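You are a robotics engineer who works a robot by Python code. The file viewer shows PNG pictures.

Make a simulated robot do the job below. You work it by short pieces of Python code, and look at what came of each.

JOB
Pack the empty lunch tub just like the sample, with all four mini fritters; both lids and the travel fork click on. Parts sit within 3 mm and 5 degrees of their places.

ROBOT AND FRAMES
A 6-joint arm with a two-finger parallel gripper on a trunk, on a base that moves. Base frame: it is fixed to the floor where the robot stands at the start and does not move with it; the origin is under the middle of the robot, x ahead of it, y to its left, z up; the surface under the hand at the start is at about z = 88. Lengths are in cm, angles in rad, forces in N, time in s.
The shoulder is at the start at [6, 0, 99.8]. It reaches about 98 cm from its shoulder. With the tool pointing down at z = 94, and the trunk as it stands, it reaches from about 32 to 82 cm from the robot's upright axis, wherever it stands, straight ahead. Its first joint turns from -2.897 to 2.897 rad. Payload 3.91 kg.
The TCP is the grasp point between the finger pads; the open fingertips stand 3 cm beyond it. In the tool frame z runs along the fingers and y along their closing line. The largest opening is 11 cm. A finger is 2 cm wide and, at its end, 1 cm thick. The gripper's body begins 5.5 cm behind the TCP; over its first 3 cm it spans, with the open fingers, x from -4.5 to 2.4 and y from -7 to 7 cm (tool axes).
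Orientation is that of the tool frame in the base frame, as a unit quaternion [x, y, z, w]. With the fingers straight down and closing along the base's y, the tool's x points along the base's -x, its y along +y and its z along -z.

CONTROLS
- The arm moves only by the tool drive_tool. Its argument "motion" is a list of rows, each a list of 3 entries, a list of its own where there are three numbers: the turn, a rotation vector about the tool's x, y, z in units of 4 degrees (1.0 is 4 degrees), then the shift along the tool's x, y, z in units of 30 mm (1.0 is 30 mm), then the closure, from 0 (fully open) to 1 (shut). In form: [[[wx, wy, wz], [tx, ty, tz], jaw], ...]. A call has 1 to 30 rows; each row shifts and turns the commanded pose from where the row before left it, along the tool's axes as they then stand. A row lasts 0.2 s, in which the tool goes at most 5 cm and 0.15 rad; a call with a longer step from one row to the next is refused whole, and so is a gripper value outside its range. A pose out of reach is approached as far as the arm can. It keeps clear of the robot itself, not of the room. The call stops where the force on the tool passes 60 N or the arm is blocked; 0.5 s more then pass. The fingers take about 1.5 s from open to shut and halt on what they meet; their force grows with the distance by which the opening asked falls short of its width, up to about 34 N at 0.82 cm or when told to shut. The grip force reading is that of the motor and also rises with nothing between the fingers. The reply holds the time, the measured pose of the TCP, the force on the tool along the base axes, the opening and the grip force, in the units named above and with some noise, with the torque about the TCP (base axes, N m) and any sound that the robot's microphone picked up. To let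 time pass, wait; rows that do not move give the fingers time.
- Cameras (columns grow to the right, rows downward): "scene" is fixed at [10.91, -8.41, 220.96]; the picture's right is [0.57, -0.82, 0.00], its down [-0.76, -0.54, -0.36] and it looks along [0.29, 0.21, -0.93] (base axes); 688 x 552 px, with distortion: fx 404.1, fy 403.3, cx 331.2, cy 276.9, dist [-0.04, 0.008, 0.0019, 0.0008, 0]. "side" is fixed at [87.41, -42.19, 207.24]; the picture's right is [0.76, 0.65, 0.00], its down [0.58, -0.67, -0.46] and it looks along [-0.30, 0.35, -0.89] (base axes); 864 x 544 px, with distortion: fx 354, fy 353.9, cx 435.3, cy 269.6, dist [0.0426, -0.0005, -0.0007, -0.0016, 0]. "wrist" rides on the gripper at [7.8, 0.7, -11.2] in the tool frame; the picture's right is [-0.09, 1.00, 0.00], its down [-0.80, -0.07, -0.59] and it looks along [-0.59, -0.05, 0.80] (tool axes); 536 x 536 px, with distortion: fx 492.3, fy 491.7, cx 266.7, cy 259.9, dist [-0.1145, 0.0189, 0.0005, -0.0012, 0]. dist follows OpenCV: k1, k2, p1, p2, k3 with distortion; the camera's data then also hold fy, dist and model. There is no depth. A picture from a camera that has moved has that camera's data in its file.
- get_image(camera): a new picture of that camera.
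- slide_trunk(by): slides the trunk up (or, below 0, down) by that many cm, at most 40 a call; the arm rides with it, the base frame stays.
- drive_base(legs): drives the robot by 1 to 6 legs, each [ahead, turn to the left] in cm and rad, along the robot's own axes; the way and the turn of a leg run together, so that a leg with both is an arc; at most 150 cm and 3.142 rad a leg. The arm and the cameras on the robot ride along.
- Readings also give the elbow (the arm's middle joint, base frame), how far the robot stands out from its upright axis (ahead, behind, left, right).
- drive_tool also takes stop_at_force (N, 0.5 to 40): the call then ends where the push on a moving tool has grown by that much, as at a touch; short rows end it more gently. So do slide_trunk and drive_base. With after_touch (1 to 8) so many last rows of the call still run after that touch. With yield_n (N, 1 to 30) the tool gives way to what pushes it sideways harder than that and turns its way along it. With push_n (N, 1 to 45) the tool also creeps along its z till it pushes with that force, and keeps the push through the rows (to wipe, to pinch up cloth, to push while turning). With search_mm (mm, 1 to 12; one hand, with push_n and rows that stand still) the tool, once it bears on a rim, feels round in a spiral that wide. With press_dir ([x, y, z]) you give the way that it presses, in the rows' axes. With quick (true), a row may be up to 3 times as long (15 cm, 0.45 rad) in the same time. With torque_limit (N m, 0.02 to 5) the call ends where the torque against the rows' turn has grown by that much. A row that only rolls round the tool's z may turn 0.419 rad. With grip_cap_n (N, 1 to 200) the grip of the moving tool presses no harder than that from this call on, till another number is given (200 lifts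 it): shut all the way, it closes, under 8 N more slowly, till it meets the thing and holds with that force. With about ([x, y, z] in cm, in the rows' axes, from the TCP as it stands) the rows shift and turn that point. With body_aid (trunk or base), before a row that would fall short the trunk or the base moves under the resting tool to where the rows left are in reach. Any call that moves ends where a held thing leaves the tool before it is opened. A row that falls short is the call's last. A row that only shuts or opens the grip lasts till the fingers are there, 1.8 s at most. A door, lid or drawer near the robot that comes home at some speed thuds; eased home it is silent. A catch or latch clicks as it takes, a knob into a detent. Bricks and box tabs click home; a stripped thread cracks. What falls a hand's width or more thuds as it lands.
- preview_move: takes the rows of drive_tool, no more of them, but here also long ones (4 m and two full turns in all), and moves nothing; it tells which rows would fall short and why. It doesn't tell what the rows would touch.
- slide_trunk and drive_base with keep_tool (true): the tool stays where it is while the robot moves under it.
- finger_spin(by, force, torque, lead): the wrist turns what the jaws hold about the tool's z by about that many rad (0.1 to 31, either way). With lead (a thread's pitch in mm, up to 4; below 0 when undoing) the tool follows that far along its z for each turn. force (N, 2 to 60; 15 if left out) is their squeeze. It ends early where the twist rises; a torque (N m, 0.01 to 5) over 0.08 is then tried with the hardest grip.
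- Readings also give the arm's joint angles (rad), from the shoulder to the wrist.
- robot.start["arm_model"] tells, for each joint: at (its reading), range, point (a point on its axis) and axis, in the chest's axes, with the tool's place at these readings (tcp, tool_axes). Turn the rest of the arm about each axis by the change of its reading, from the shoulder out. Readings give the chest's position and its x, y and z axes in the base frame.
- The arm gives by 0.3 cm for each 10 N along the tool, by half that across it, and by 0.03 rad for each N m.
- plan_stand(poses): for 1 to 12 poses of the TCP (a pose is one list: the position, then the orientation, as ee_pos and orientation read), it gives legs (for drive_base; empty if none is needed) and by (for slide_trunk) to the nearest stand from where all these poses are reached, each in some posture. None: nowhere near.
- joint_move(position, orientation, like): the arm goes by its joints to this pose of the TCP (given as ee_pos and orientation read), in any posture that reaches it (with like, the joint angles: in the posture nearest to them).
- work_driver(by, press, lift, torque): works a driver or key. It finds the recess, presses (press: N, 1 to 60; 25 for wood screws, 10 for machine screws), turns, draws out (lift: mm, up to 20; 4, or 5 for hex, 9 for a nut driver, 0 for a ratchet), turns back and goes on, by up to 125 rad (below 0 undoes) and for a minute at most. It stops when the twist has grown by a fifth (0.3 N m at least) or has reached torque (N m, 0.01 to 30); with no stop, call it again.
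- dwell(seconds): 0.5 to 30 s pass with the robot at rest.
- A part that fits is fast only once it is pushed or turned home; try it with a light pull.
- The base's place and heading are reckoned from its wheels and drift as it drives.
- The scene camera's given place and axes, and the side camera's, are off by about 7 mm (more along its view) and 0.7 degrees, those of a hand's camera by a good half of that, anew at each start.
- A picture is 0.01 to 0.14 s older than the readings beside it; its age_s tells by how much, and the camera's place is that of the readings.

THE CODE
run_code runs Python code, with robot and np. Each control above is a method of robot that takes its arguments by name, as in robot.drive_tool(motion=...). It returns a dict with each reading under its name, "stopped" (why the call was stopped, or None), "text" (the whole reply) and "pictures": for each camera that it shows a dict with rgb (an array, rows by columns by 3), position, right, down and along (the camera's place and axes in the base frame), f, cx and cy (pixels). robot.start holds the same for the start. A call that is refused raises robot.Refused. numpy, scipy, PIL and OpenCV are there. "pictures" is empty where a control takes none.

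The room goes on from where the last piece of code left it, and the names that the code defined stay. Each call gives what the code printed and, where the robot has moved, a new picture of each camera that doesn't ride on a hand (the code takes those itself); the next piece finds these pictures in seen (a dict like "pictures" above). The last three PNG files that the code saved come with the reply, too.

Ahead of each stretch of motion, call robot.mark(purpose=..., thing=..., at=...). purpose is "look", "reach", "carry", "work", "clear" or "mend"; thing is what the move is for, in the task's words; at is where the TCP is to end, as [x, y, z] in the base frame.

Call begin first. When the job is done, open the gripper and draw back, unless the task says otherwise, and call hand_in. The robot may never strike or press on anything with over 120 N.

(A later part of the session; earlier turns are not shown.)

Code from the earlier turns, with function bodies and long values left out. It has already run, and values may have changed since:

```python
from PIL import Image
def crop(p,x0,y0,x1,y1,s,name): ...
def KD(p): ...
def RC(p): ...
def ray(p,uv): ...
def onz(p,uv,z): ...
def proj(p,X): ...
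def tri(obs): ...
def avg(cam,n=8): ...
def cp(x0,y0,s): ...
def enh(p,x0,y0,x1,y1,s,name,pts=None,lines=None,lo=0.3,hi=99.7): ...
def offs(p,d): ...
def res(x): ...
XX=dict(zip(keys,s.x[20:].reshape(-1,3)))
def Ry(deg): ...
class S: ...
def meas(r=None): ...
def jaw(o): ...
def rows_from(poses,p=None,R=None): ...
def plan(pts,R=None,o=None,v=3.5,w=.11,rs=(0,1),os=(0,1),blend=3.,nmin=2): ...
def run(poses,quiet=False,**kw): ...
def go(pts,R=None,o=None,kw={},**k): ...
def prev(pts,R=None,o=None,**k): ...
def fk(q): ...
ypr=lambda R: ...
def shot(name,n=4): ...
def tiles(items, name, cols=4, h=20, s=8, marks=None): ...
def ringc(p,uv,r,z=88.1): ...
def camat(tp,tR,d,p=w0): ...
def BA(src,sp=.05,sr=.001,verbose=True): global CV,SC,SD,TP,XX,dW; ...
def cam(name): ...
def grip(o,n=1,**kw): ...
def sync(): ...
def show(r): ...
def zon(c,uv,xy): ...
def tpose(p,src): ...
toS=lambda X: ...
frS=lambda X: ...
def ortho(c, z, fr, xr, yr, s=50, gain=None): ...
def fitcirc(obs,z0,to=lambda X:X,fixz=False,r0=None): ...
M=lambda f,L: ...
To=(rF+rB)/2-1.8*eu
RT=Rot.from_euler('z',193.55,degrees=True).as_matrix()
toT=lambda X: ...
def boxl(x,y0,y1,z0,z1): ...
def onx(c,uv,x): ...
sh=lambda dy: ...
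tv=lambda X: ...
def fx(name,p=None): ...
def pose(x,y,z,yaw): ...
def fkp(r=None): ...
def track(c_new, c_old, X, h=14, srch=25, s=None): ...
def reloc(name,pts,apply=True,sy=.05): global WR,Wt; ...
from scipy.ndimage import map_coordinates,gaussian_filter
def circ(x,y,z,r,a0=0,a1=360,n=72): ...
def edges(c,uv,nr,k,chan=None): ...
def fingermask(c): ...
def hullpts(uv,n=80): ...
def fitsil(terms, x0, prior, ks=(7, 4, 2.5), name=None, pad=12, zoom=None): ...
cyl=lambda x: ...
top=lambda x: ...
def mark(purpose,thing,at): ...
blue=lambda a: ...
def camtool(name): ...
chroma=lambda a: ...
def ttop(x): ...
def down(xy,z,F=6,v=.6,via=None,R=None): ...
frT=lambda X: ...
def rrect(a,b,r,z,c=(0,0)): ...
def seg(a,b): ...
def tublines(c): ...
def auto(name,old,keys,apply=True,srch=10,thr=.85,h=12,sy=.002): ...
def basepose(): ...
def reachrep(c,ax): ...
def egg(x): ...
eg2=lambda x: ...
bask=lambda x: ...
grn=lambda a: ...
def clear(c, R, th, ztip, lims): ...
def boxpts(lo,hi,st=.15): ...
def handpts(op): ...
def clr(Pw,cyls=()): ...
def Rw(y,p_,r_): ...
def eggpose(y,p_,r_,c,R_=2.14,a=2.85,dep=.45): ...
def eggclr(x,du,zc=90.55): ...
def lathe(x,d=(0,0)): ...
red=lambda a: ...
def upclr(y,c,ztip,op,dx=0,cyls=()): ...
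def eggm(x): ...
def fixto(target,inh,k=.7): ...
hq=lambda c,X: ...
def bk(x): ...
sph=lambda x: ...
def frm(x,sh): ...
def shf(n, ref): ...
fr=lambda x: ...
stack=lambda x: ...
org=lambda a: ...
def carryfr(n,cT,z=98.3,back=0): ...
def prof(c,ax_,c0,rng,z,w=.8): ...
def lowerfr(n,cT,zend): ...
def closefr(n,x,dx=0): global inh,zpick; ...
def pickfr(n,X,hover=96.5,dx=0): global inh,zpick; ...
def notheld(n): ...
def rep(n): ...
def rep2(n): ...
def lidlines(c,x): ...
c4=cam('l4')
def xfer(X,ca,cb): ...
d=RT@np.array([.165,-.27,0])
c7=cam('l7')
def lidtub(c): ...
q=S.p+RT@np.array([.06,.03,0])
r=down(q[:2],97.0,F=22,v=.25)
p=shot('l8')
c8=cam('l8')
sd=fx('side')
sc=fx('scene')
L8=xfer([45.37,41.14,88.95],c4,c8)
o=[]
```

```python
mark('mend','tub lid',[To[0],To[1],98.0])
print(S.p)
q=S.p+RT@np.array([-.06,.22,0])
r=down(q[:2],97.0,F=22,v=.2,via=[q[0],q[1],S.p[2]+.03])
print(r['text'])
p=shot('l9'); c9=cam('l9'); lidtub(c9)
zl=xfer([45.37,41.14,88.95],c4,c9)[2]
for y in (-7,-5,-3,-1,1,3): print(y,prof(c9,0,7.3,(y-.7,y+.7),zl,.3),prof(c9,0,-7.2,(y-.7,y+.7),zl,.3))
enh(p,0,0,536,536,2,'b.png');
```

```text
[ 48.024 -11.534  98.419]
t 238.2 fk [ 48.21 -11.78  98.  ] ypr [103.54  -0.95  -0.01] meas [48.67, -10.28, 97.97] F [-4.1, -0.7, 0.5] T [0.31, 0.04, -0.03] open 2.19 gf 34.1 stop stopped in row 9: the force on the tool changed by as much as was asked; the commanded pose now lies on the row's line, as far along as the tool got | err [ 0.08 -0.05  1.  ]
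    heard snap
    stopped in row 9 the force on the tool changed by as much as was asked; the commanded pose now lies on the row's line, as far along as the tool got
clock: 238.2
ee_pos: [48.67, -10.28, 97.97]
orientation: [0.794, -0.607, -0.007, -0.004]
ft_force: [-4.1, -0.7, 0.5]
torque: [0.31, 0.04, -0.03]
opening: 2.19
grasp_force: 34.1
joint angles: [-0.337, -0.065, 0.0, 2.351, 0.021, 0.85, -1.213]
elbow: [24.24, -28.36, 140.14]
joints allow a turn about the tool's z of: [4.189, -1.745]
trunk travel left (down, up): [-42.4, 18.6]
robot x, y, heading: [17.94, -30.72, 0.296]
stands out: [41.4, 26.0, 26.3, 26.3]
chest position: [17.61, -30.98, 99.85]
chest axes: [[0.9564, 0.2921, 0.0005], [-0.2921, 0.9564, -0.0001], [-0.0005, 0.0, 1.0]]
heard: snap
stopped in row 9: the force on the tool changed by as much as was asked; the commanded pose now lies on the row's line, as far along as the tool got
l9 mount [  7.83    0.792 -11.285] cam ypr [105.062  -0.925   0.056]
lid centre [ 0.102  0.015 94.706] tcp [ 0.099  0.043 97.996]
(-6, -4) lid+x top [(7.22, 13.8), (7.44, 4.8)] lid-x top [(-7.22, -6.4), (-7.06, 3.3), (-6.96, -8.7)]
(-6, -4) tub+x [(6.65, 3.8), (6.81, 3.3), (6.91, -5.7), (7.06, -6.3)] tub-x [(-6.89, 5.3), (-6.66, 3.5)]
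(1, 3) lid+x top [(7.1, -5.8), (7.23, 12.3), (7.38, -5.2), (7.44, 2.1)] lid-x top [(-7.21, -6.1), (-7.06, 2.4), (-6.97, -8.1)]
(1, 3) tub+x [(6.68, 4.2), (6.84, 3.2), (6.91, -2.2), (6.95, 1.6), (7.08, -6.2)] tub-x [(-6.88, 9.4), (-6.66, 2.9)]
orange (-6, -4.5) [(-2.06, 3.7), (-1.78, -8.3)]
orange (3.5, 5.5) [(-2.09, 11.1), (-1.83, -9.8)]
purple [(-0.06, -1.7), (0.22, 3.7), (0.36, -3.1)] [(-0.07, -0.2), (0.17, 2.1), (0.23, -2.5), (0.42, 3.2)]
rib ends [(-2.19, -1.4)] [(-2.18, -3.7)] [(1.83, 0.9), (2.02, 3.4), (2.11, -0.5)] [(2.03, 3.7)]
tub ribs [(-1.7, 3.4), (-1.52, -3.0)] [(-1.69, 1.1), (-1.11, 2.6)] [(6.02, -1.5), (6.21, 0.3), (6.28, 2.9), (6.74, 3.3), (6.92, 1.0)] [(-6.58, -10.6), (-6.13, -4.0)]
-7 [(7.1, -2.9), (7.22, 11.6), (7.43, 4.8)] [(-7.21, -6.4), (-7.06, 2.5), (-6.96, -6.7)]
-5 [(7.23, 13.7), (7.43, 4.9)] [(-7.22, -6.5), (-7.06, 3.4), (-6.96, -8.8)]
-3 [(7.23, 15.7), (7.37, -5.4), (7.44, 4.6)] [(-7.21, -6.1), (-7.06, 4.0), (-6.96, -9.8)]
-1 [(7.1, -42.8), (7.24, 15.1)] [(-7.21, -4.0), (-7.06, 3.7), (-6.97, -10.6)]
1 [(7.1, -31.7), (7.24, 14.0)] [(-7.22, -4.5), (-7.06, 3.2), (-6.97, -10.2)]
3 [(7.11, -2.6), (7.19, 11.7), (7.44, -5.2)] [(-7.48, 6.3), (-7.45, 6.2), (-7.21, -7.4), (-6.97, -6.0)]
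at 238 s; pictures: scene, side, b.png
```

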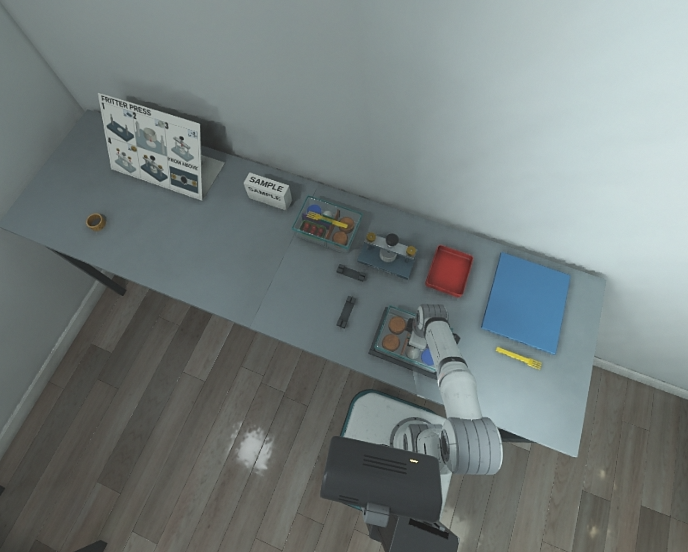

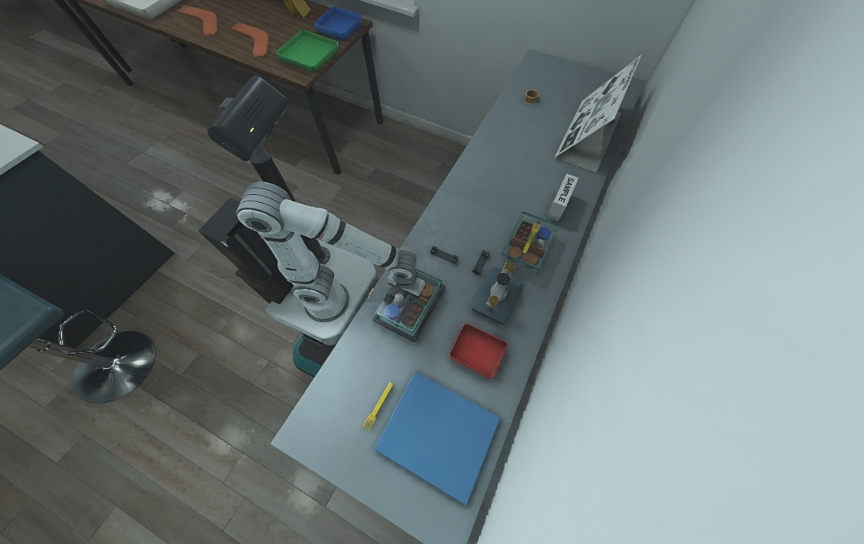

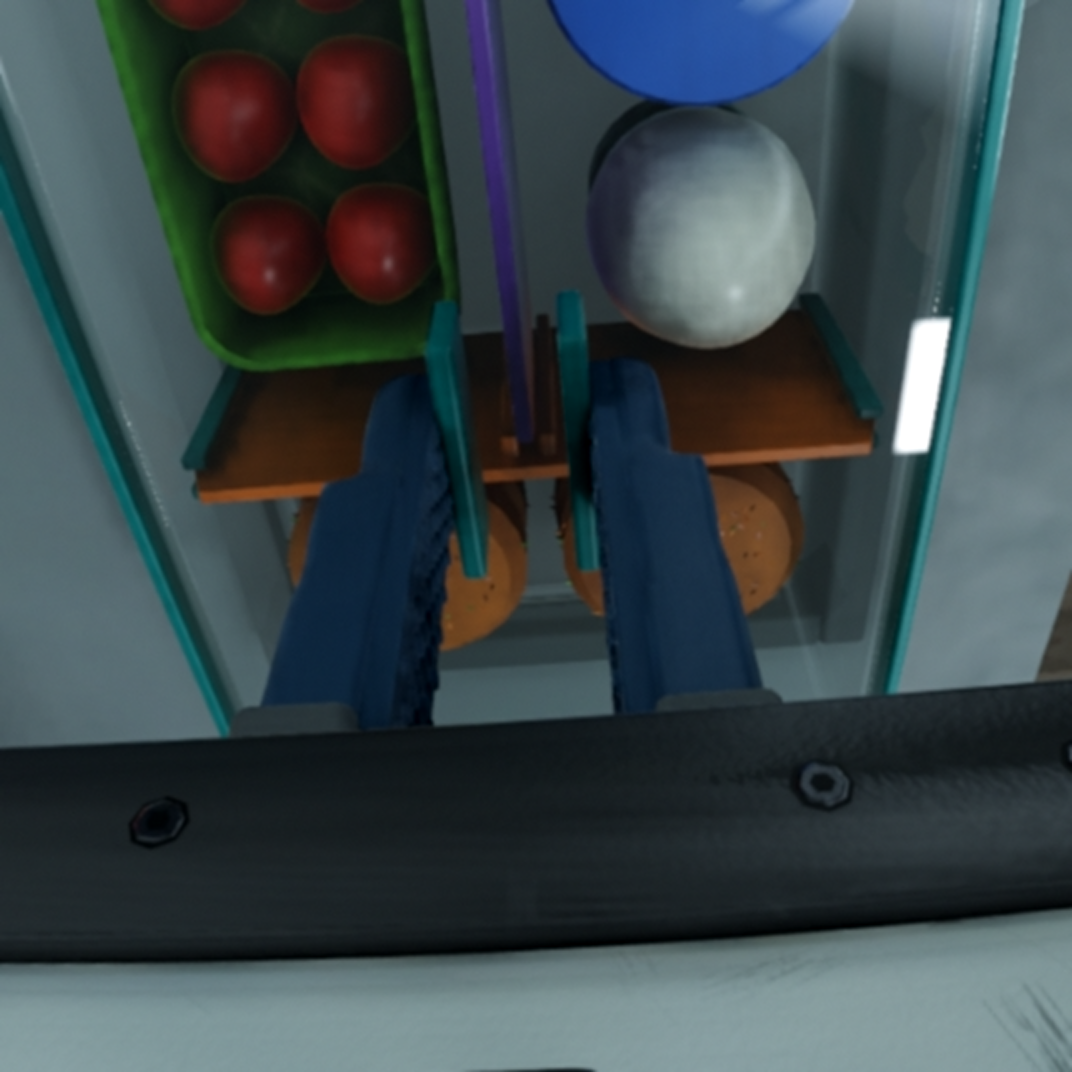

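```python
mark('work','tub lid',S.p+[0,0,.2])
r=run([(S.p+[0,0,dz],S.R,S.open) for dz in (.08,.16,.24,.24,.24)],stop_at_force=4)
print(r['text'])
p=shot('l10'); c10=cam('l10'); lidtub(c10)
enh(p,0,0,536,536,2,'b.png');
```

```text
t 239.4 fk [ 48.19 -11.81  97.94] ypr [103.55  -0.64   0.2 ] meas [48.68, -10.3, 97.97] F [-2.9, 1.0, -2.2] T [0.06, -0.03, -0.03] open 2.19 gf 33.7 stop stopped in row 3: the force on the tool changed by as much as was asked; the commanded pose now lies on the row's line, as far along as the tool got | err [ 0.05 -0.07 -0.25]
    stopped in row 3 the force on the tool changed by as much as was asked; the commanded pose now lies on the row's line, as far along as the tool got
clock: 239.4
ee_pos: [48.68, -10.3, 97.97]
orientation: [0.794, -0.608, -0.004, -0.003]
ft_force: [-2.9, 1.0, -2.2]
torque: [0.06, -0.03, -0.03]
opening: 2.19
grasp_force: 33.7
joint angles: [-0.339, -0.063, 0.0, 2.351, 0.016, 0.853, -1.208]
elbow: [24.24, -28.36, 140.14]
joints allow a turn about the tool's z of: [4.189, -1.745]
trunk travel left (down, up): [-42.3, 18.7]
robot x, y, heading: [17.94, -30.72, 0.296]
stands out: [41.4, 26.0, 26.3, 26.3]
chest position: [17.63, -30.96, 99.87]
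chest axes: [[0.9564, 0.2921, 0.0002], [-0.2921, 0.9564, -0.0002], [-0.0003, 0.0002, 1.0]]
stopped in row 3: the force on the tool changed by as much as was asked; the commanded pose now lies on the row's line, as far along as the tool got
l10 mount [  7.754   0.799 -11.068] cam ypr [105.054  -0.659   0.165]
lid centre [ 0.147  0.055 94.65 ] tcp [ 0.132  0.065 97.941]
(-6, -4) lid+x top [(6.94, -6.8), (7.27, 14.5)] lid-x top [(-7.16, -6.7), (-7.0, 3.4)]
(-6, -4) tub+x [(6.68, 4.1), (6.83, 3.5), (6.94, -6.0), (7.09, -6.7)] tub-x [(-6.8, 5.4), (-6.58, 3.7)]
(1, 3) lid+x top [(6.96, -6.3), (7.15, -4.6), (7.28, 13.1), (7.43, -5.1)] lid-x top [(-7.16, -6.4), (-7.01, 2.4)]
(1, 3) tub+x [(6.71, 4.3), (6.87, 3.3), (6.93, -2.5), (7.11, -6.6)] tub-x [(-6.79, 10.0), (-6.58, 3.3)]
orange (-6, -4.5) [(-1.98, 3.8), (-1.7, -8.7)]
orange (3.5, 5.5) [(-2.01, 11.4), (-1.76, -10.5)]
purple [(-0.02, -1.6), (0.27, 4.4), (0.41, -3.6)] [(-0.02, -0.5), (0.21, 2.4), (0.27, -2.5), (0.47, 3.2)]
rib ends [(-2.15, -2.2)] [(-2.14, -4.7)] [(2.05, 3.8), (2.17, -1.7)] [(2.07, 3.1)]
tub ribs [(-1.62, 4.8), (-1.44, -4.8)] [(-1.77, 0.8), (-1.56, -2.6), (-1.47, 0.5), (-1.37, 1.3), (-1.08, 2.9)] [(6.26, -0.3), (6.39, 6.0), (6.8, 4.8)] [(-6.5, -12.9), (-6.06, -4.5)]
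at 239 s; pictures: scene, side, b.png
```

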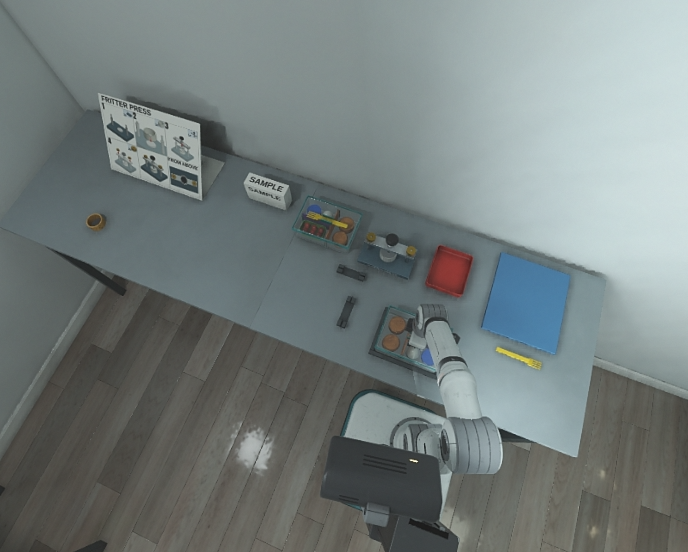

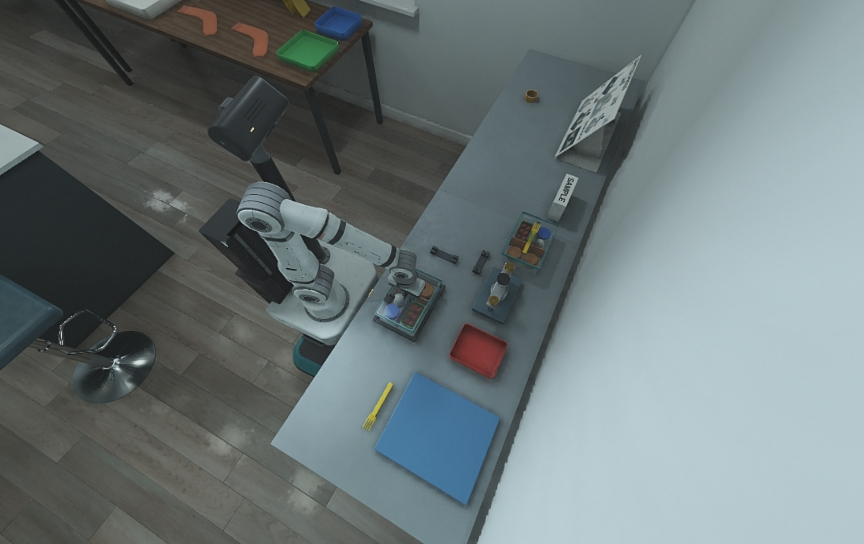

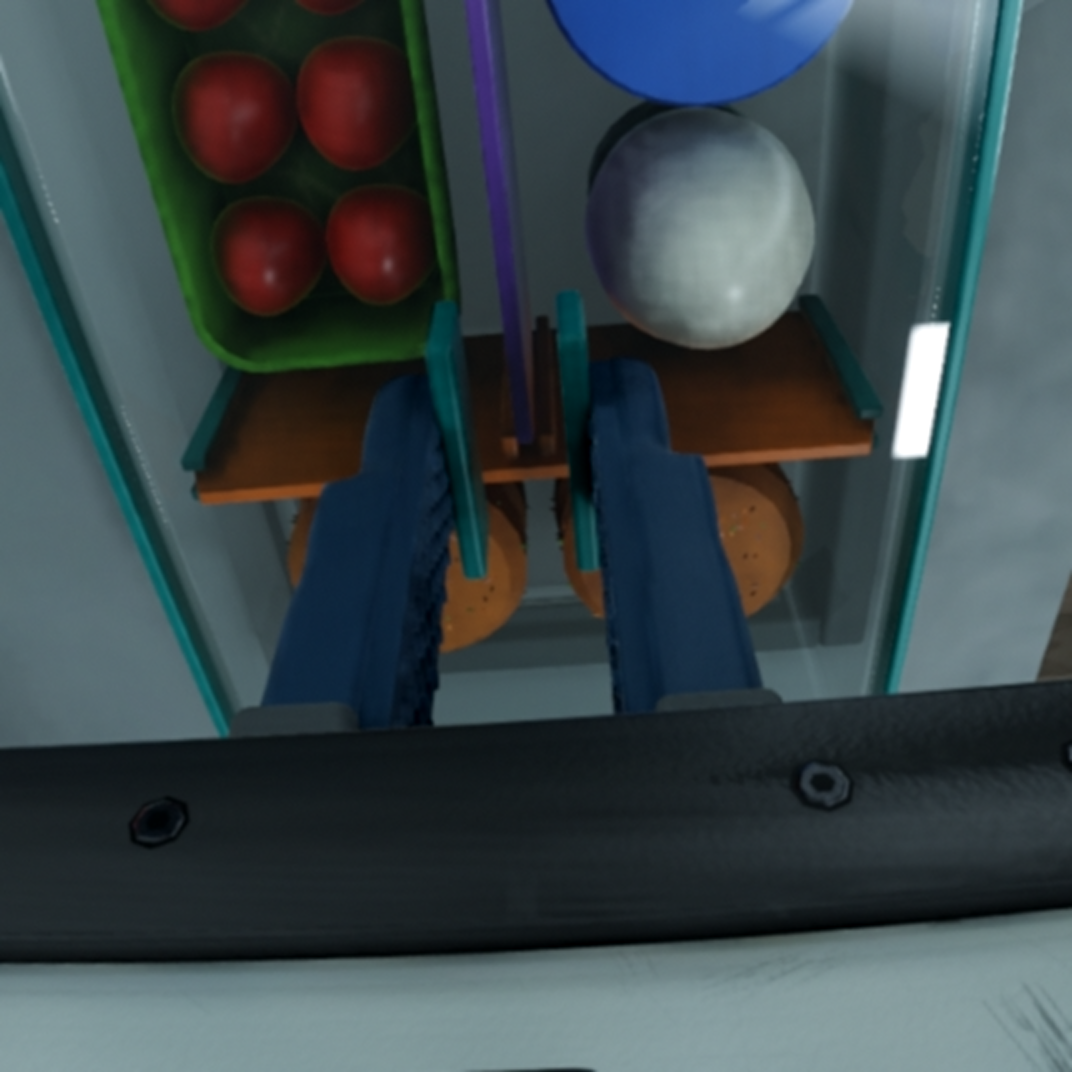

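```python
S.p=np.array([q[0],q[1],97.98]); S.R=Ry(103.55)
fe,ft=XX['forkend'],XX['forktip']; print(fe,ft)
fd=(ft-fe); fd[2]=0; fd/=np.linalg.norm(fd); fyaw=np.degrees(np.arctan2(-fd[1],-fd[0])); G=fe+3.8*fd; print(fyaw,G)
mark('clear','tub lid',[S.p[0],S.p[1],102])
grip(3.6,1)
mark('reach','travel fork',[G[0],G[1],90.95])
ps=plan([[S.p[0],S.p[1],102.5],[G[0]-2,G[1]+4,101],[G[0],G[1],97.5],[G[0],G[1],95.5]],Ry(fyaw),v=3.0,blend=2.5)
print(robot.preview_move(motion=rows_from(ps))['text'][:300])
r=run(ps)
p=shot('g1'); c=cam('g1')
enh(p,0,0,536,536,2,'b.png',pts=[proj(c,fe),proj(c,G)]);
```

```text
[ 62.768 -35.907  88.323] [ 66.158 -50.522  87.865]
103.05910259204886 [ 63.627 -39.609  88.323]
t 239.9 fk [ 48.27 -11.87  98.  ] ypr [103.62  -0.27  -0.12] meas [48.8, -10.32, 97.91] F [-0.7, 0.5, 0.1] T [-0.01, 0.02, 0.02] open 3.61 gf 0.0 stop None | err [ 0.13 -0.13  0.02]
    mean force [-1.1, 0.68, -0.35]
every row is in reach
t 243.3 fk [ 63.79 -39.7   95.38] ypr [103.15   0.06   0.38] meas [64.98, -37.73, 95.39] F [-1.1, 0.4, 0.3] T [-0.03, 0.0, 0.01] open 3.61 gf 0.0 stop None | err [ 0.17 -0.09 -0.12]
g1 mount [  7.846   0.827 -11.089] cam ypr [104.625   0.086   0.315]
at 243 s; pictures: scene, side, b.png
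```

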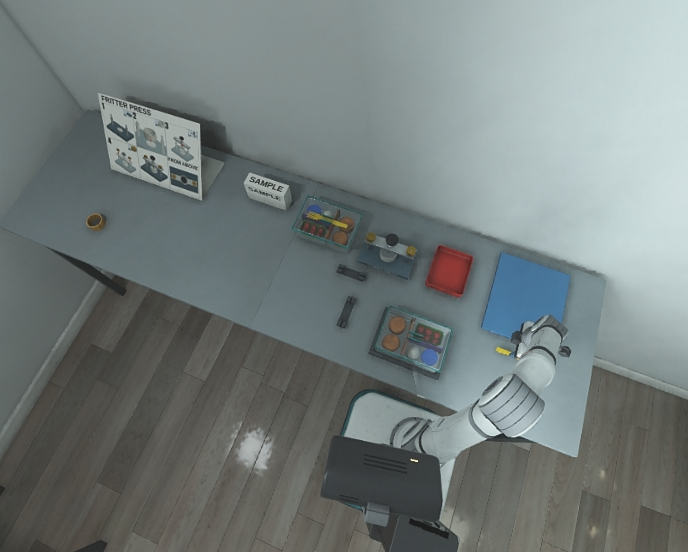

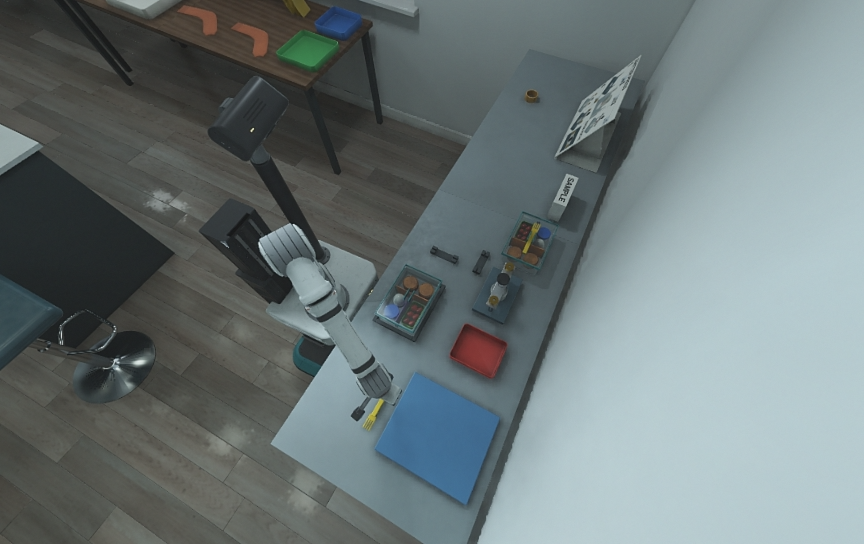

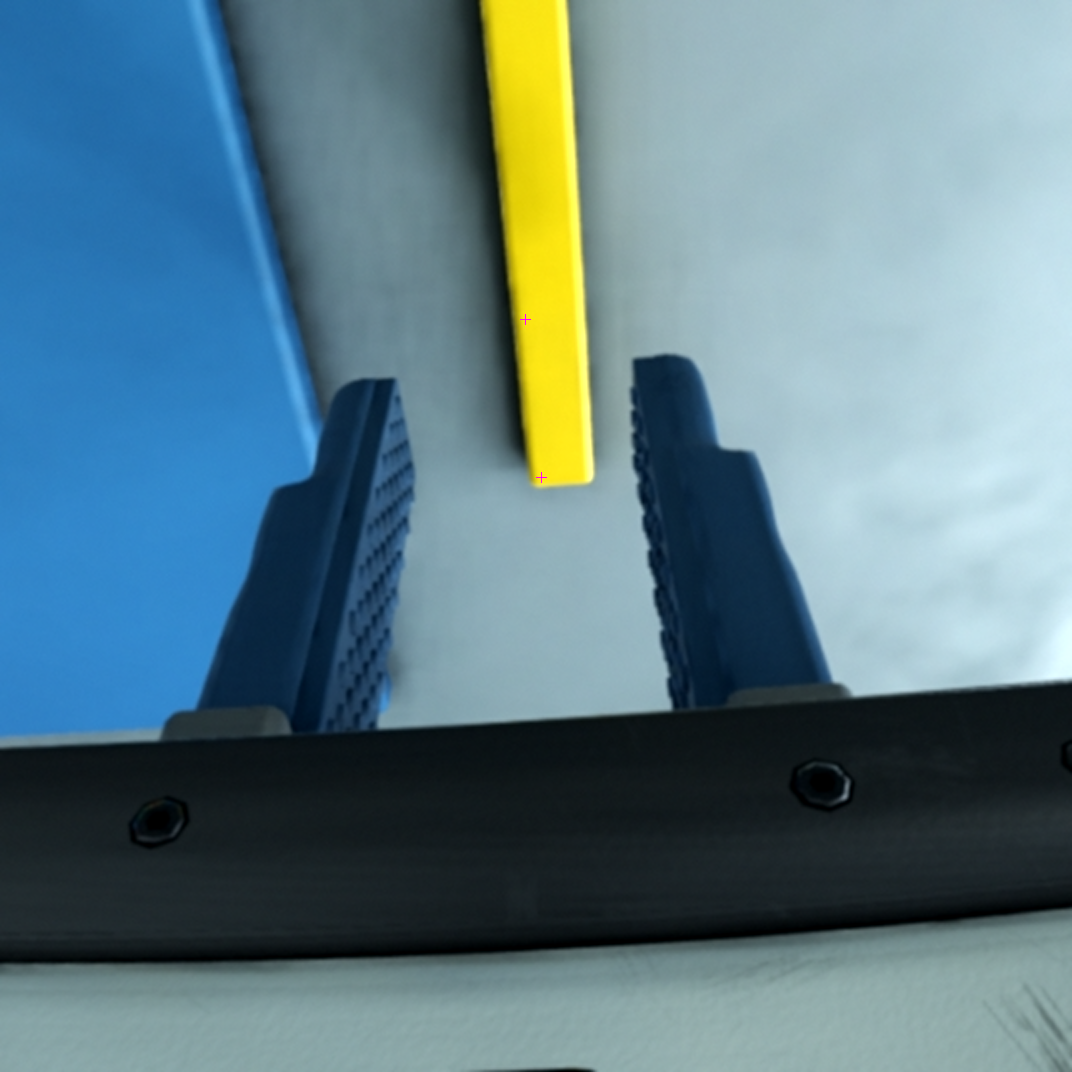

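```python
def forkedges(c,rows):
    a=c['rgbf']; m=(a[...,0]+a[...,1])/2-a[...,2]; m=m/(a.sum(-1)/3+10)
    out=[]
    for v in rows:
        l=a[v,:,0]-a[v,:,2]; seg_=np.where((m[v]>.6)&(a[v,:,1]>.7*a[v,:,0])&(a[v,:,0]>.8*a[v,:,1]))[0]; seg_=seg_[(seg_>200)&(seg_<330)]
        if len(seg_)<10: continue
        i0,i1=seg_[0],seg_[-1]; g=np.gradient(l)
        def pk(i,s):
            j=np.arange(i-3,i+4); w=np.maximum(s*g[j],0)**2; return (w*j).sum()/w.sum()
        out.append((pk(i0,1),pk(i1,-1),v))
    return np.array(out)
def forkfit(c,z,rows):
    E=forkedges(c,rows); A=np.array([onz(c,(e[0],e[2]),z) for e in E]); B=np.array([onz(c,(e[1],e[2]),z) for e in E]); M=(A+B)/2
    m0=M.mean(0); d=np.linalg.svd(M-m0)[2][0]; d*=np.sign(-d[1])
    k=np.polyfit(E[:,2],E[:,:2].mean(1),1); vs=np.arange(E[-1,2],E[-1,2]+60,.1); l=map_coordinates(c['rgbf'][...,0]-c['rgbf'][...,2],[vs,np.polyval(k,vs)],order=3); ve=vs[np.argmin(np.gradient(l))]
    end=onz(c,(np.polyval(k,ve),ve),z); print('width',np.linalg.norm(A-B,axis=1)[::4].round(2),'yaw',np.degrees(np.arctan2(-d[1],-d[0])),'end',end,ve)
    return end,d
end,fd=forkfit(c,88.6,range(10,230,10)); G=end+3.8*fd; print(G,fkp()[0])
```

```text
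width [1.28 1.31 1.29 1.32 1.24 1.24] yaw 102.50217193133788 end [ 62.364 -35.953  88.6  ] 241.99999999999875
[ 63.186 -39.663  88.6  ] [ 63.792 -39.696  95.385]
at 243 s; pictures: none, as the robot has not moved
```

```python
mark('reach','travel fork',[G[0],G[1],90.97])
q=fixto([G[0],G[1],90.97],np.zeros(3),k=.7); q[2]=90.95; print(q)
r=down(q[:2],q[2],F=4,v=.6,via=[q[0],q[1],93.2],R=Ry(102.45))
p=shot('g2'); c=cam('g2'); end2,fd2=forkfit(c,88.6,range(10,290,10)); print(fkp()[1].T@(end2-fkp()[0]))
enh(p,0,0,536,536,2,'b.png',pts=[proj(c,end),proj(c,G)]);
```

```text
[ 63.07  -39.602  90.95 ]
t 246.2 fk [ 63.25 -39.59  90.98] ypr [102.57   0.16   0.29] meas [64.49, -37.68, 91.03] F [0.7, -0.2, 1.3] T [0.02, -0.02, 0.02] open 3.63 gf 0.1 stop stopped in row 10: the force on the tool changed by as much as was asked; the commanded pose now lies on the row's line, as far along as the tool got | err [0.18 0.01 0.03]
    stopped in row 10 the force on the tool changed by as much as was asked; the commanded pose now lies on the row's line, as far along as the tool got
g2 mount [  7.922   0.724 -11.018] cam ypr [104.092   0.116   0.293]
width [1.24 1.27 1.3  1.35 1.38 1.17 1.15] yaw 102.43083072657087 end [ 62.38 -35.99  88.6 ] 306.70000000000607
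[-3.713  0.056  2.375]
at 246 s; pictures: scene, side, b.png
```

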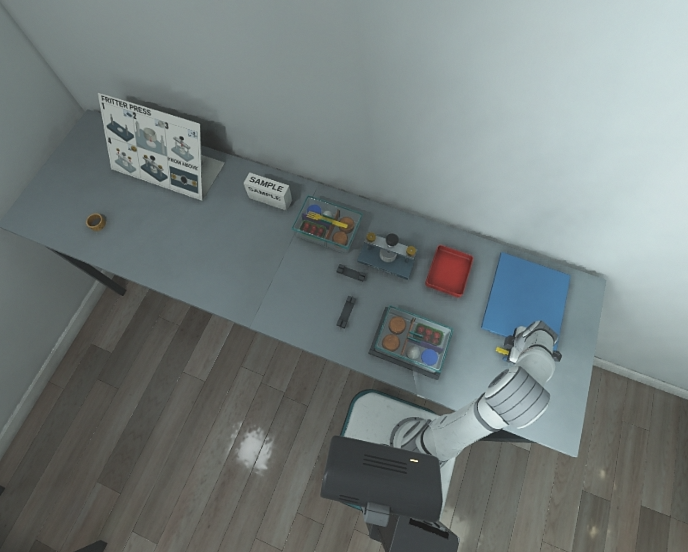

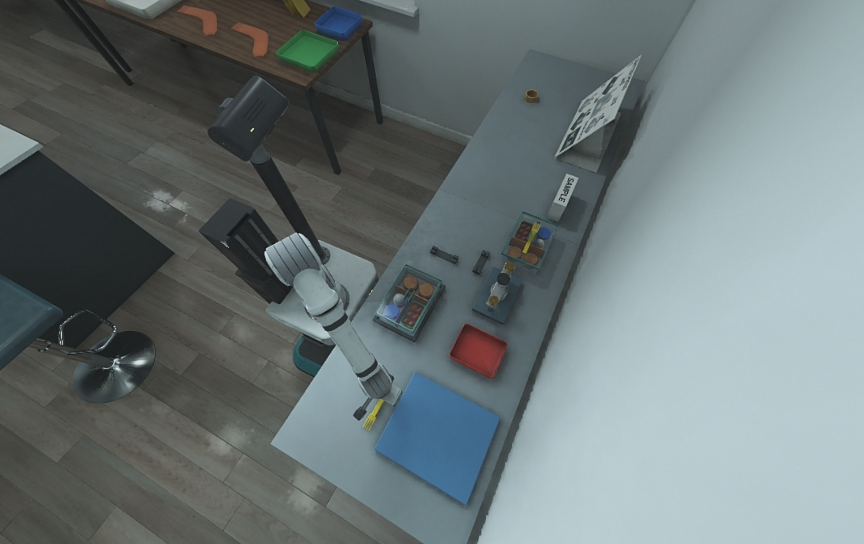

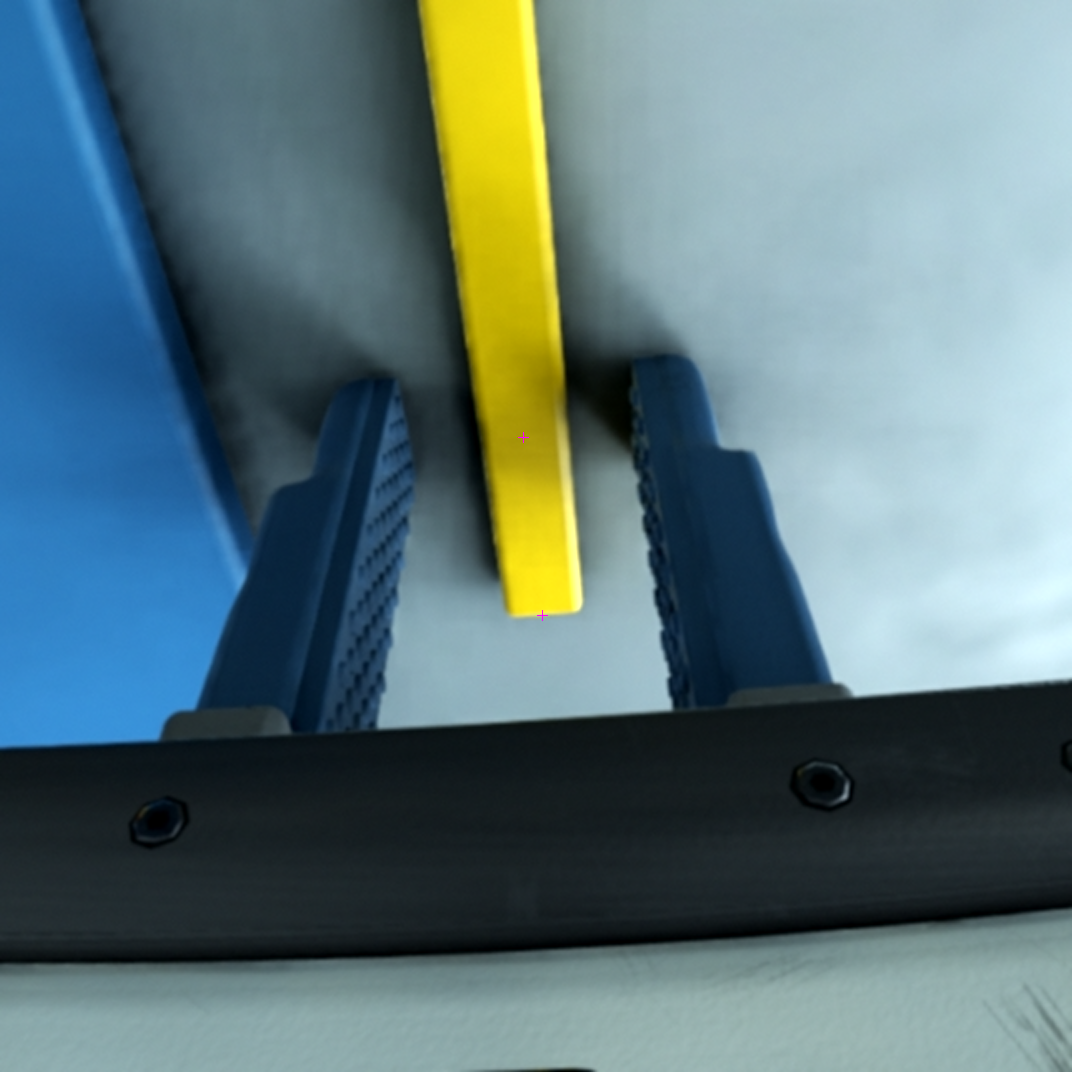

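```python
q=S.p.copy(); q[2]=91.12
r=run([(q,S.R,S.open),(q,S.R,0)],grip_cap_n=200)
p=shot('g3'); cg3=cam('g3'); end3,fd3=forkfit(cg3,88.6,range(10,290,10)); inh=fkp()[1].T@(end3-fkp()[0]); print(inh)
enh(p,0,0,536,536,2,'b.png',pts=[proj(cg3,end),proj(cg3,G)]);
```

```text
t 247.0 fk [ 63.23 -39.59  91.18] ypr [102.57   0.16   0.29] meas [64.39, -37.62, 91.2] F [-0.7, 0.4, 0.7] T [-0.01, 0.03, 0.02] open 1.28 gf 34.1 stop None | err [0.16 0.01 0.06]
g3 mount [  7.854   0.749 -11.058] cam ypr [103.977   0.083   0.223]
width [1.22 1.26 1.3  1.35 1.36 1.18] yaw 102.31698603580655 end [ 62.435 -35.981  88.6  ] 303.00000000000523
[-3.701 -0.02   2.569]
at 247 s; pictures: scene, side, b.png
```

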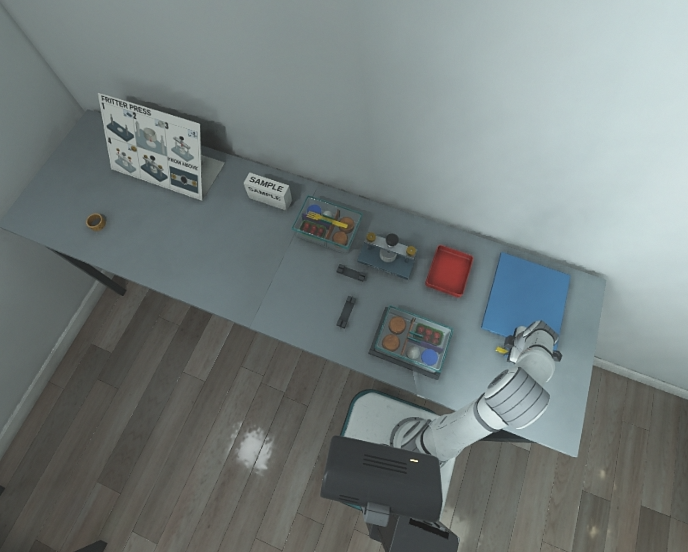

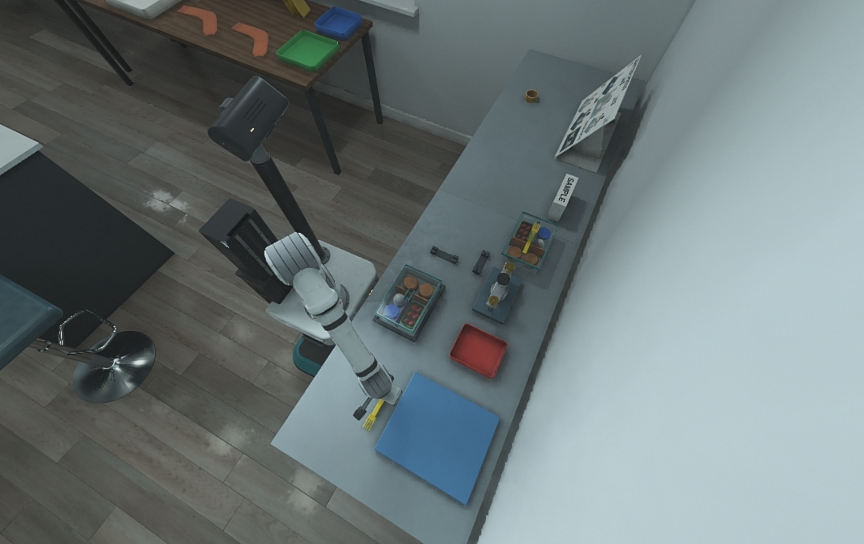

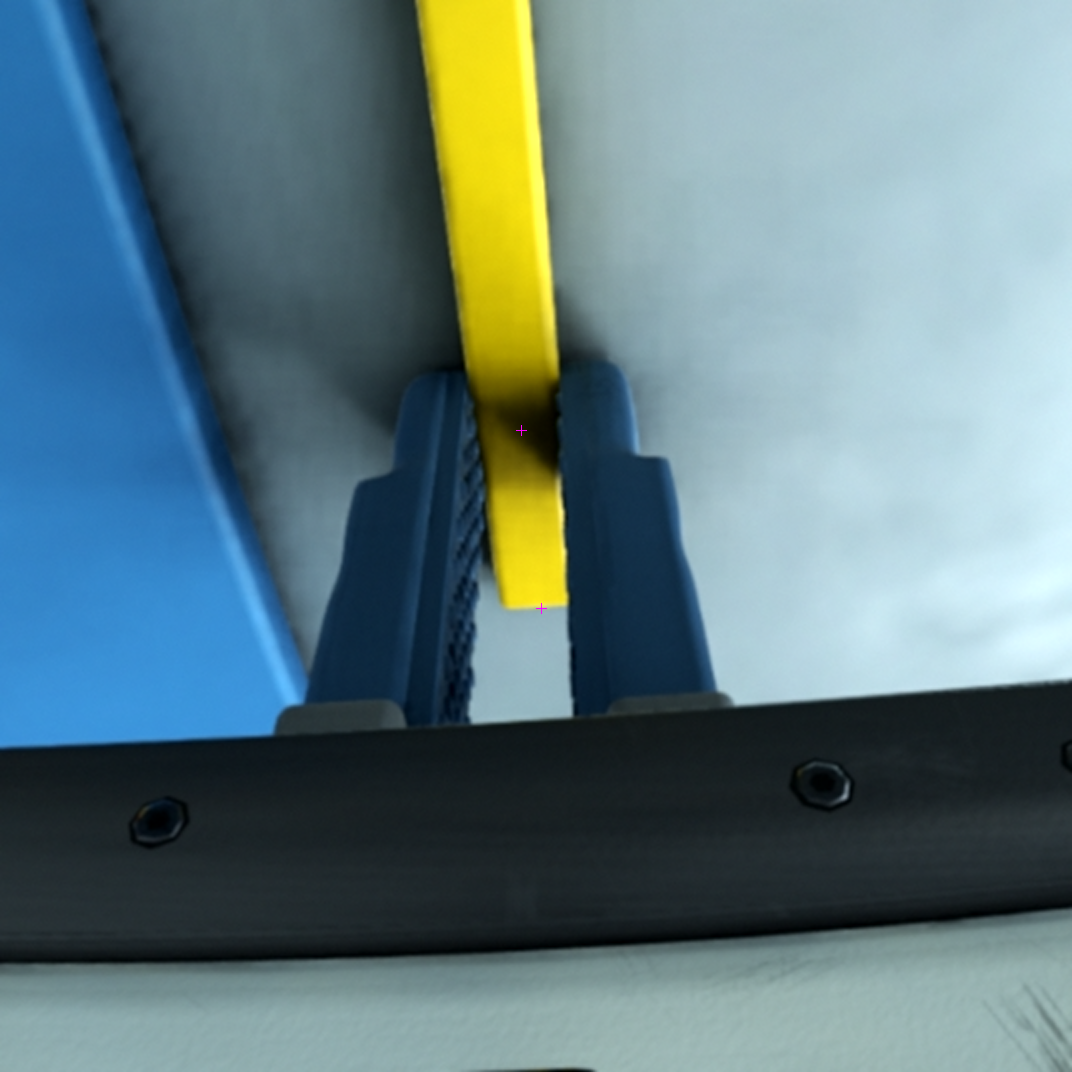

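```python
T=frT([.2,-3.85,100.2]); 
mark('carry','travel fork',[T[0],T[1],98.05])
ps=plan([[S.p[0],S.p[1],96],[S.p[0]-4,S.p[1]+8,102.3],[T[0],T[1],102.3],T],Ry(103.6),v=3.0,blend=3.)
print(robot.preview_move(motion=rows_from(ps))['text'][:300])
r=run(ps)
p=shot('g4'); cg4=cam('g4')
enh(p,0,0,536,536,2,'b.png');
def forkclip(c):
    e=xfer(end3,cg3,c); m=xfer(end3+7.41*fd3,cg3,c); print('end',toT(e),'mid',toT(m),'tcp',toT(fkp()[0])); z=m[2]
    for y in (-1.5,0,1.5,3): print(y,'fork',prof(c,0,.1,(y-.3,y+.3),z,1.0))
    for y in (-1.2,0,1.5): print(y,'clip',prof(c,0,.1,(y-.3,y+.3),96.3,1.5))
    print('fork end',prof(c,1,-7.4,(-.2,.3),e[2],.5))
    for rng in [(-8,-6),(-2,0)]: print(rng,'lid+x',prof(c,0,7.3,rng,94.69,.4),'lid-x',prof(c,0,-7.1,rng,94.69,.4))
    for rng in [(-6,-4.5),(3.5,5.5)]: print('orange',rng,prof(c,1,-1.78,rng,93.76,.5))
    print('rib near end bottom',prof(c,1,2.1,(1.05,1.2),94.69,.5),prof(c,1,2.1,(-.95,-.8),94.69,.5))
    print('lid far end',prof(c,1,-10.5,(4.5,6),94.69,.6),prof(c,1,-10.5,(-.2,.4),94.69,.6))
forkclip(cg4)
```

```text
every row is in reach
t 250.7 fk [ 47.4   -8.12 100.4 ] ypr [103.63  -0.07   0.06] meas [47.93, -6.6, 100.41] F [-1.0, 0.7, -0.8] T [0.03, -0.02, 0.04] open 1.28 gf 33.6 stop None | err [ 0.2 -0.1  0.2]
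g4 mount [  7.789   0.885 -11.063] cam ypr [105.01   -0.153  -0.079]
end [ 0.02  -7.408 97.838] mid [ 0.043  0.002 97.808] tcp [  0.032  -3.704 100.403]
-1.5 fork [(-0.78, -4.5), (-0.66, 16.8), (0.75, -20.0)]
0 fork [(-0.66, 25.3), (0.76, -26.6), (0.88, -7.5), (0.95, 8.3)]
1.5 fork [(-0.83, 7.4), (-0.66, 27.7), (0.76, -21.7), (0.88, -15.3), (0.95, 7.8)]
3 fork [(-0.76, -2.0), (-0.65, 2.7), (-0.6, -4.3), (-0.44, -3.7), (-0.28, -3.8)]
-1.2 clip [(-1.02, 5.0), (-0.84, 23.9), (0.74, -14.8), (0.89, -13.5), (0.97, 7.1), (1.17, 7.8), (1.29, -8.4)]
0 clip [(-0.83, 23.2), (0.74, -26.6), (0.97, 6.9), (1.16, 7.5), (1.29, -10.4)]
1.5 clip [(-1.02, 8.9), (-0.83, 25.8), (0.74, -20.2), (0.88, -14.5), (0.95, 6.7), (1.17, 8.2), (1.29, -6.7)]
fork end [(-7.78, -6.0), (-7.61, -7.5), (-7.43, 14.8)]
(-8, -6) lid+x [(6.96, -6.1), (7.29, 15.0), (7.43, -4.3), (7.51, 5.2)] lid-x [(-7.17, -6.3), (-7.01, 4.2), (-6.91, -10.3)]
(-2, 0) lid+x [(6.97, -7.2), (7.16, -1.8), (7.28, 11.8), (7.49, 1.7)] lid-x [(-7.18, -2.4), (-6.94, -7.6), (-6.86, 1.3)]
orange (-6, -4.5) [(-2.08, 5.6), (-1.79, -8.7)]
orange (3.5, 5.5) [(-2.08, 10.1), (-1.82, -10.7)]
rib near end bottom [(2.12, -115.0)] [(2.3, -133.9)]
lid far end [(-10.68, -3.1), (-10.47, -9.2), (-10.02, 5.3)] [(-10.68, -4.7), (-10.47, -6.4), (-10.26, 12.3)]
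at 251 s; pictures: scene, side, b.png
```

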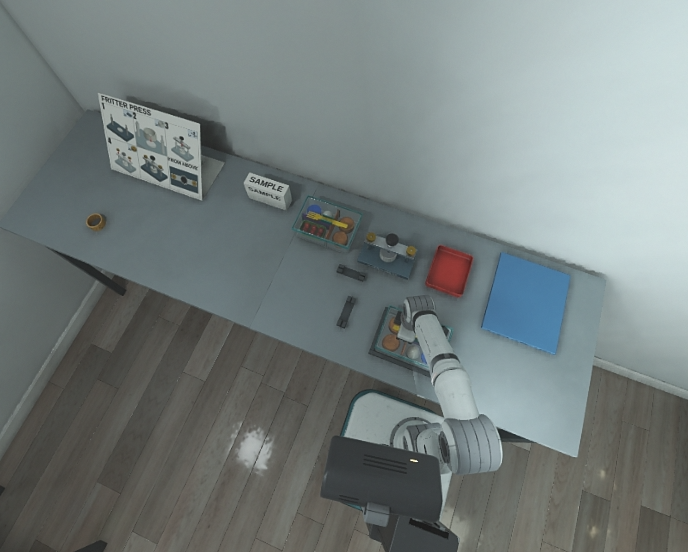

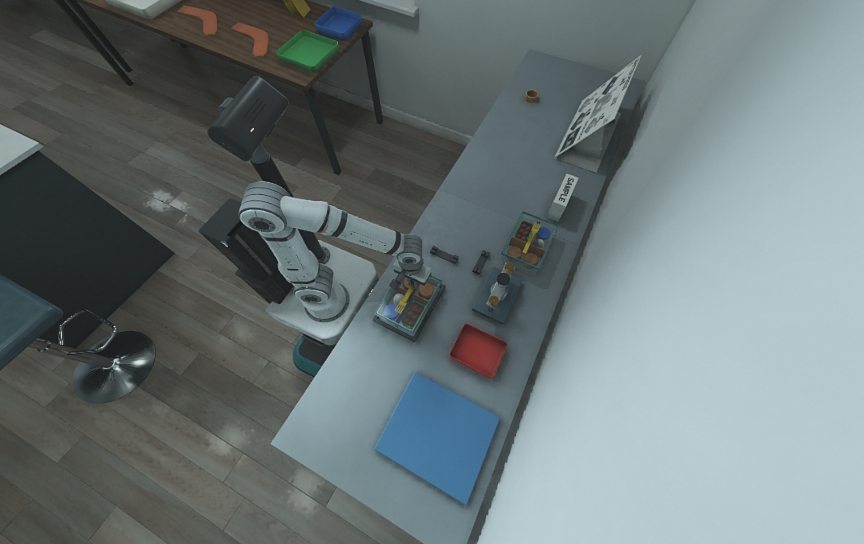

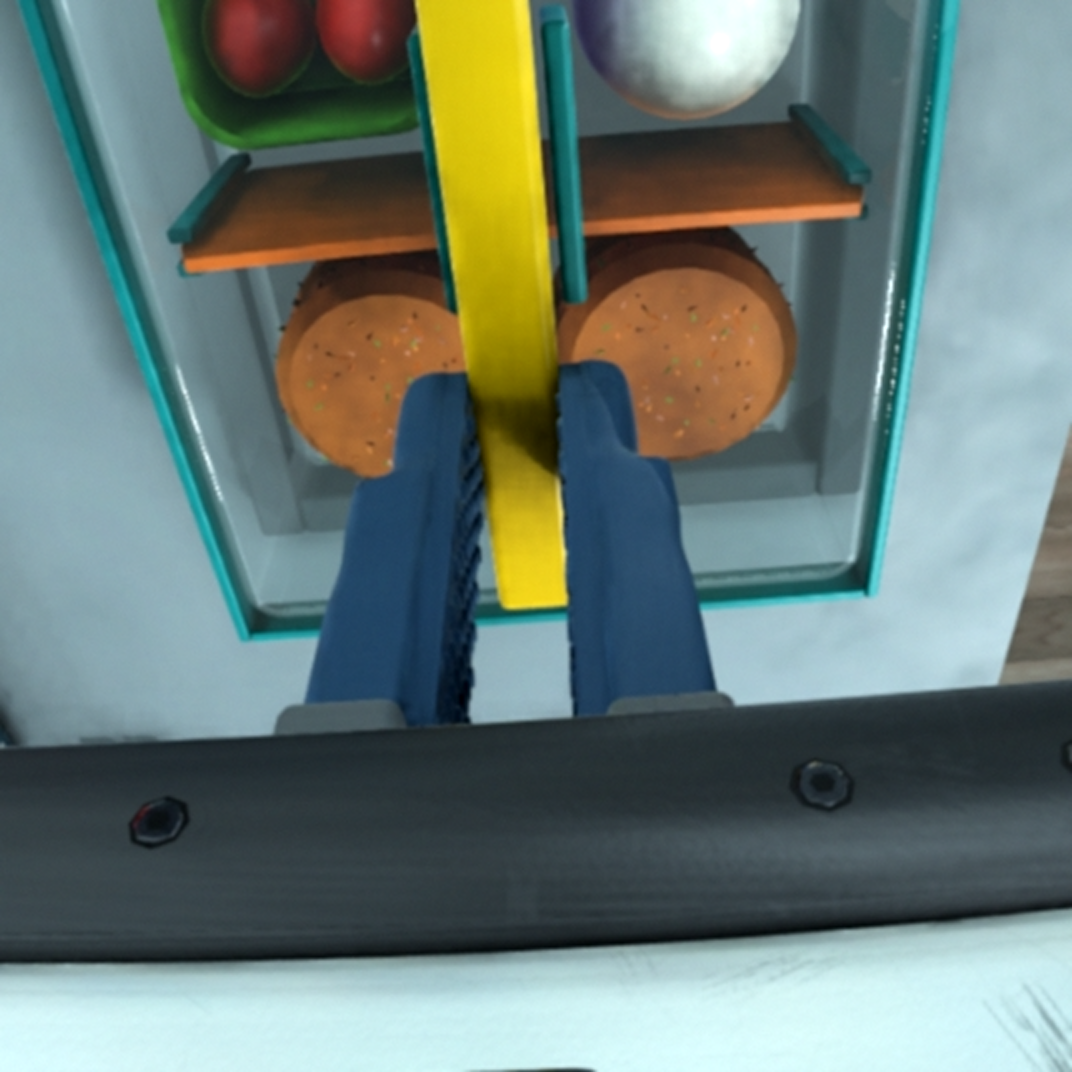

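```python
q=S.p+RT@np.array([.06,-.05,0])
r=down(q[:2],97.8,F=3.5,v=.3,via=[q[0],q[1],99.95])
print(r.get('heard'))
p=shot('g5'); cg5=cam('g5'); forkclip(cg5)
enh(p,0,0,536,536,2,'b.png');
```

```text
t 253.4 fk [47.24 -7.99 98.1 ] ypr [103.59   0.04   0.07] meas [47.67, -6.46, 98.04] F [0.9, 0.1, -0.5] T [-0.07, 0.0, 0.02] open 1.28 gf 34.1 stop stopped in row 10: the force on the tool changed by as much as was asked; the commanded pose now lies on the row's line, as far along as the tool got | err [ 0.11 -0.01  0.3 ]
    heard snap
    stopped in row 10 the force on the tool changed by as much as was asked; the commanded pose now lies on the row's line, as far along as the tool got
snap
g5 mount [  7.95    0.97  -11.169] cam ypr [105.092   0.044   0.034]
end [ 0.142 -7.564 95.527] mid [ 0.17  -0.155 95.512] tcp [ 0.156 -3.865 98.099]
-1.5 fork [(-0.72, -6.0), (-0.52, -7.3), (-0.38, 4.3), (-0.3, 3.4), (0.71, -5.6), (0.86, 12.4), (0.92, -2.3), (0.97, 2.6)]
0 fork [(-0.7, -5.4), (-0.52, -7.5), (-0.38, 5.5), (-0.31, 4.7), (0.7, -7.4), (0.88, 14.4)]
1.5 fork [(-0.7, -6.3), (-0.51, -6.9), (-0.38, 8.5), (0.72, -8.0), (0.87, 20.1)]
3 fork []
-1.2 clip [(-0.98, 11.6), (-0.61, -5.9), (-0.43, -7.6), (-0.3, 4.6), (-0.23, 3.6), (0.73, -5.9), (0.87, 12.6), (0.93, -2.3), (0.97, 2.8), (1.2, 4.9), (1.32, -7.3)]
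0 clip [(-0.98, 10.4), (-0.61, -6.4), (-0.43, -7.2), (-0.28, 5.9), (0.72, -7.4), (0.89, 14.7), (1.2, 5.2), (1.32, -11.9)]
1.5 clip [(-0.98, 15.6), (-0.6, -6.7), (-0.42, -7.6), (-0.29, 8.2), (0.74, -8.5), (0.88, 20.4), (0.93, -3.4), (1.32, -6.3)]
fork end [(-7.58, 5.7)]
(-8, -6) lid+x [(6.96, -7.1), (7.3, 16.2), (7.44, -4.9), (7.51, 6.6)] lid-x [(-7.15, -7.3), (-6.99, 4.6), (-6.89, -10.7)]
(-2, 0) lid+x [(6.98, -8.0), (7.31, 14.0), (7.45, -4.6), (7.51, 4.0)] lid-x [(-7.46, 2.7), (-7.4, 2.6), (-7.15, -8.4), (-6.91, -6.7), (-6.83, 2.4)]
orange (-6, -4.5) [(-2.09, 2.0), (-1.81, -6.6)]
orange (3.5, 5.5) [(-2.11, 12.2), (-1.86, -11.6)]
rib near end bottom [(2.31, -120.6)] [(2.5, -75.5)]
lid far end [(-10.72, -3.4), (-10.5, -9.7), (-10.0, 6.1)] [(-10.71, -6.1), (-10.5, -6.0), (-9.99, 5.9)]
at 253 s; pictures: scene, side, b.png
```

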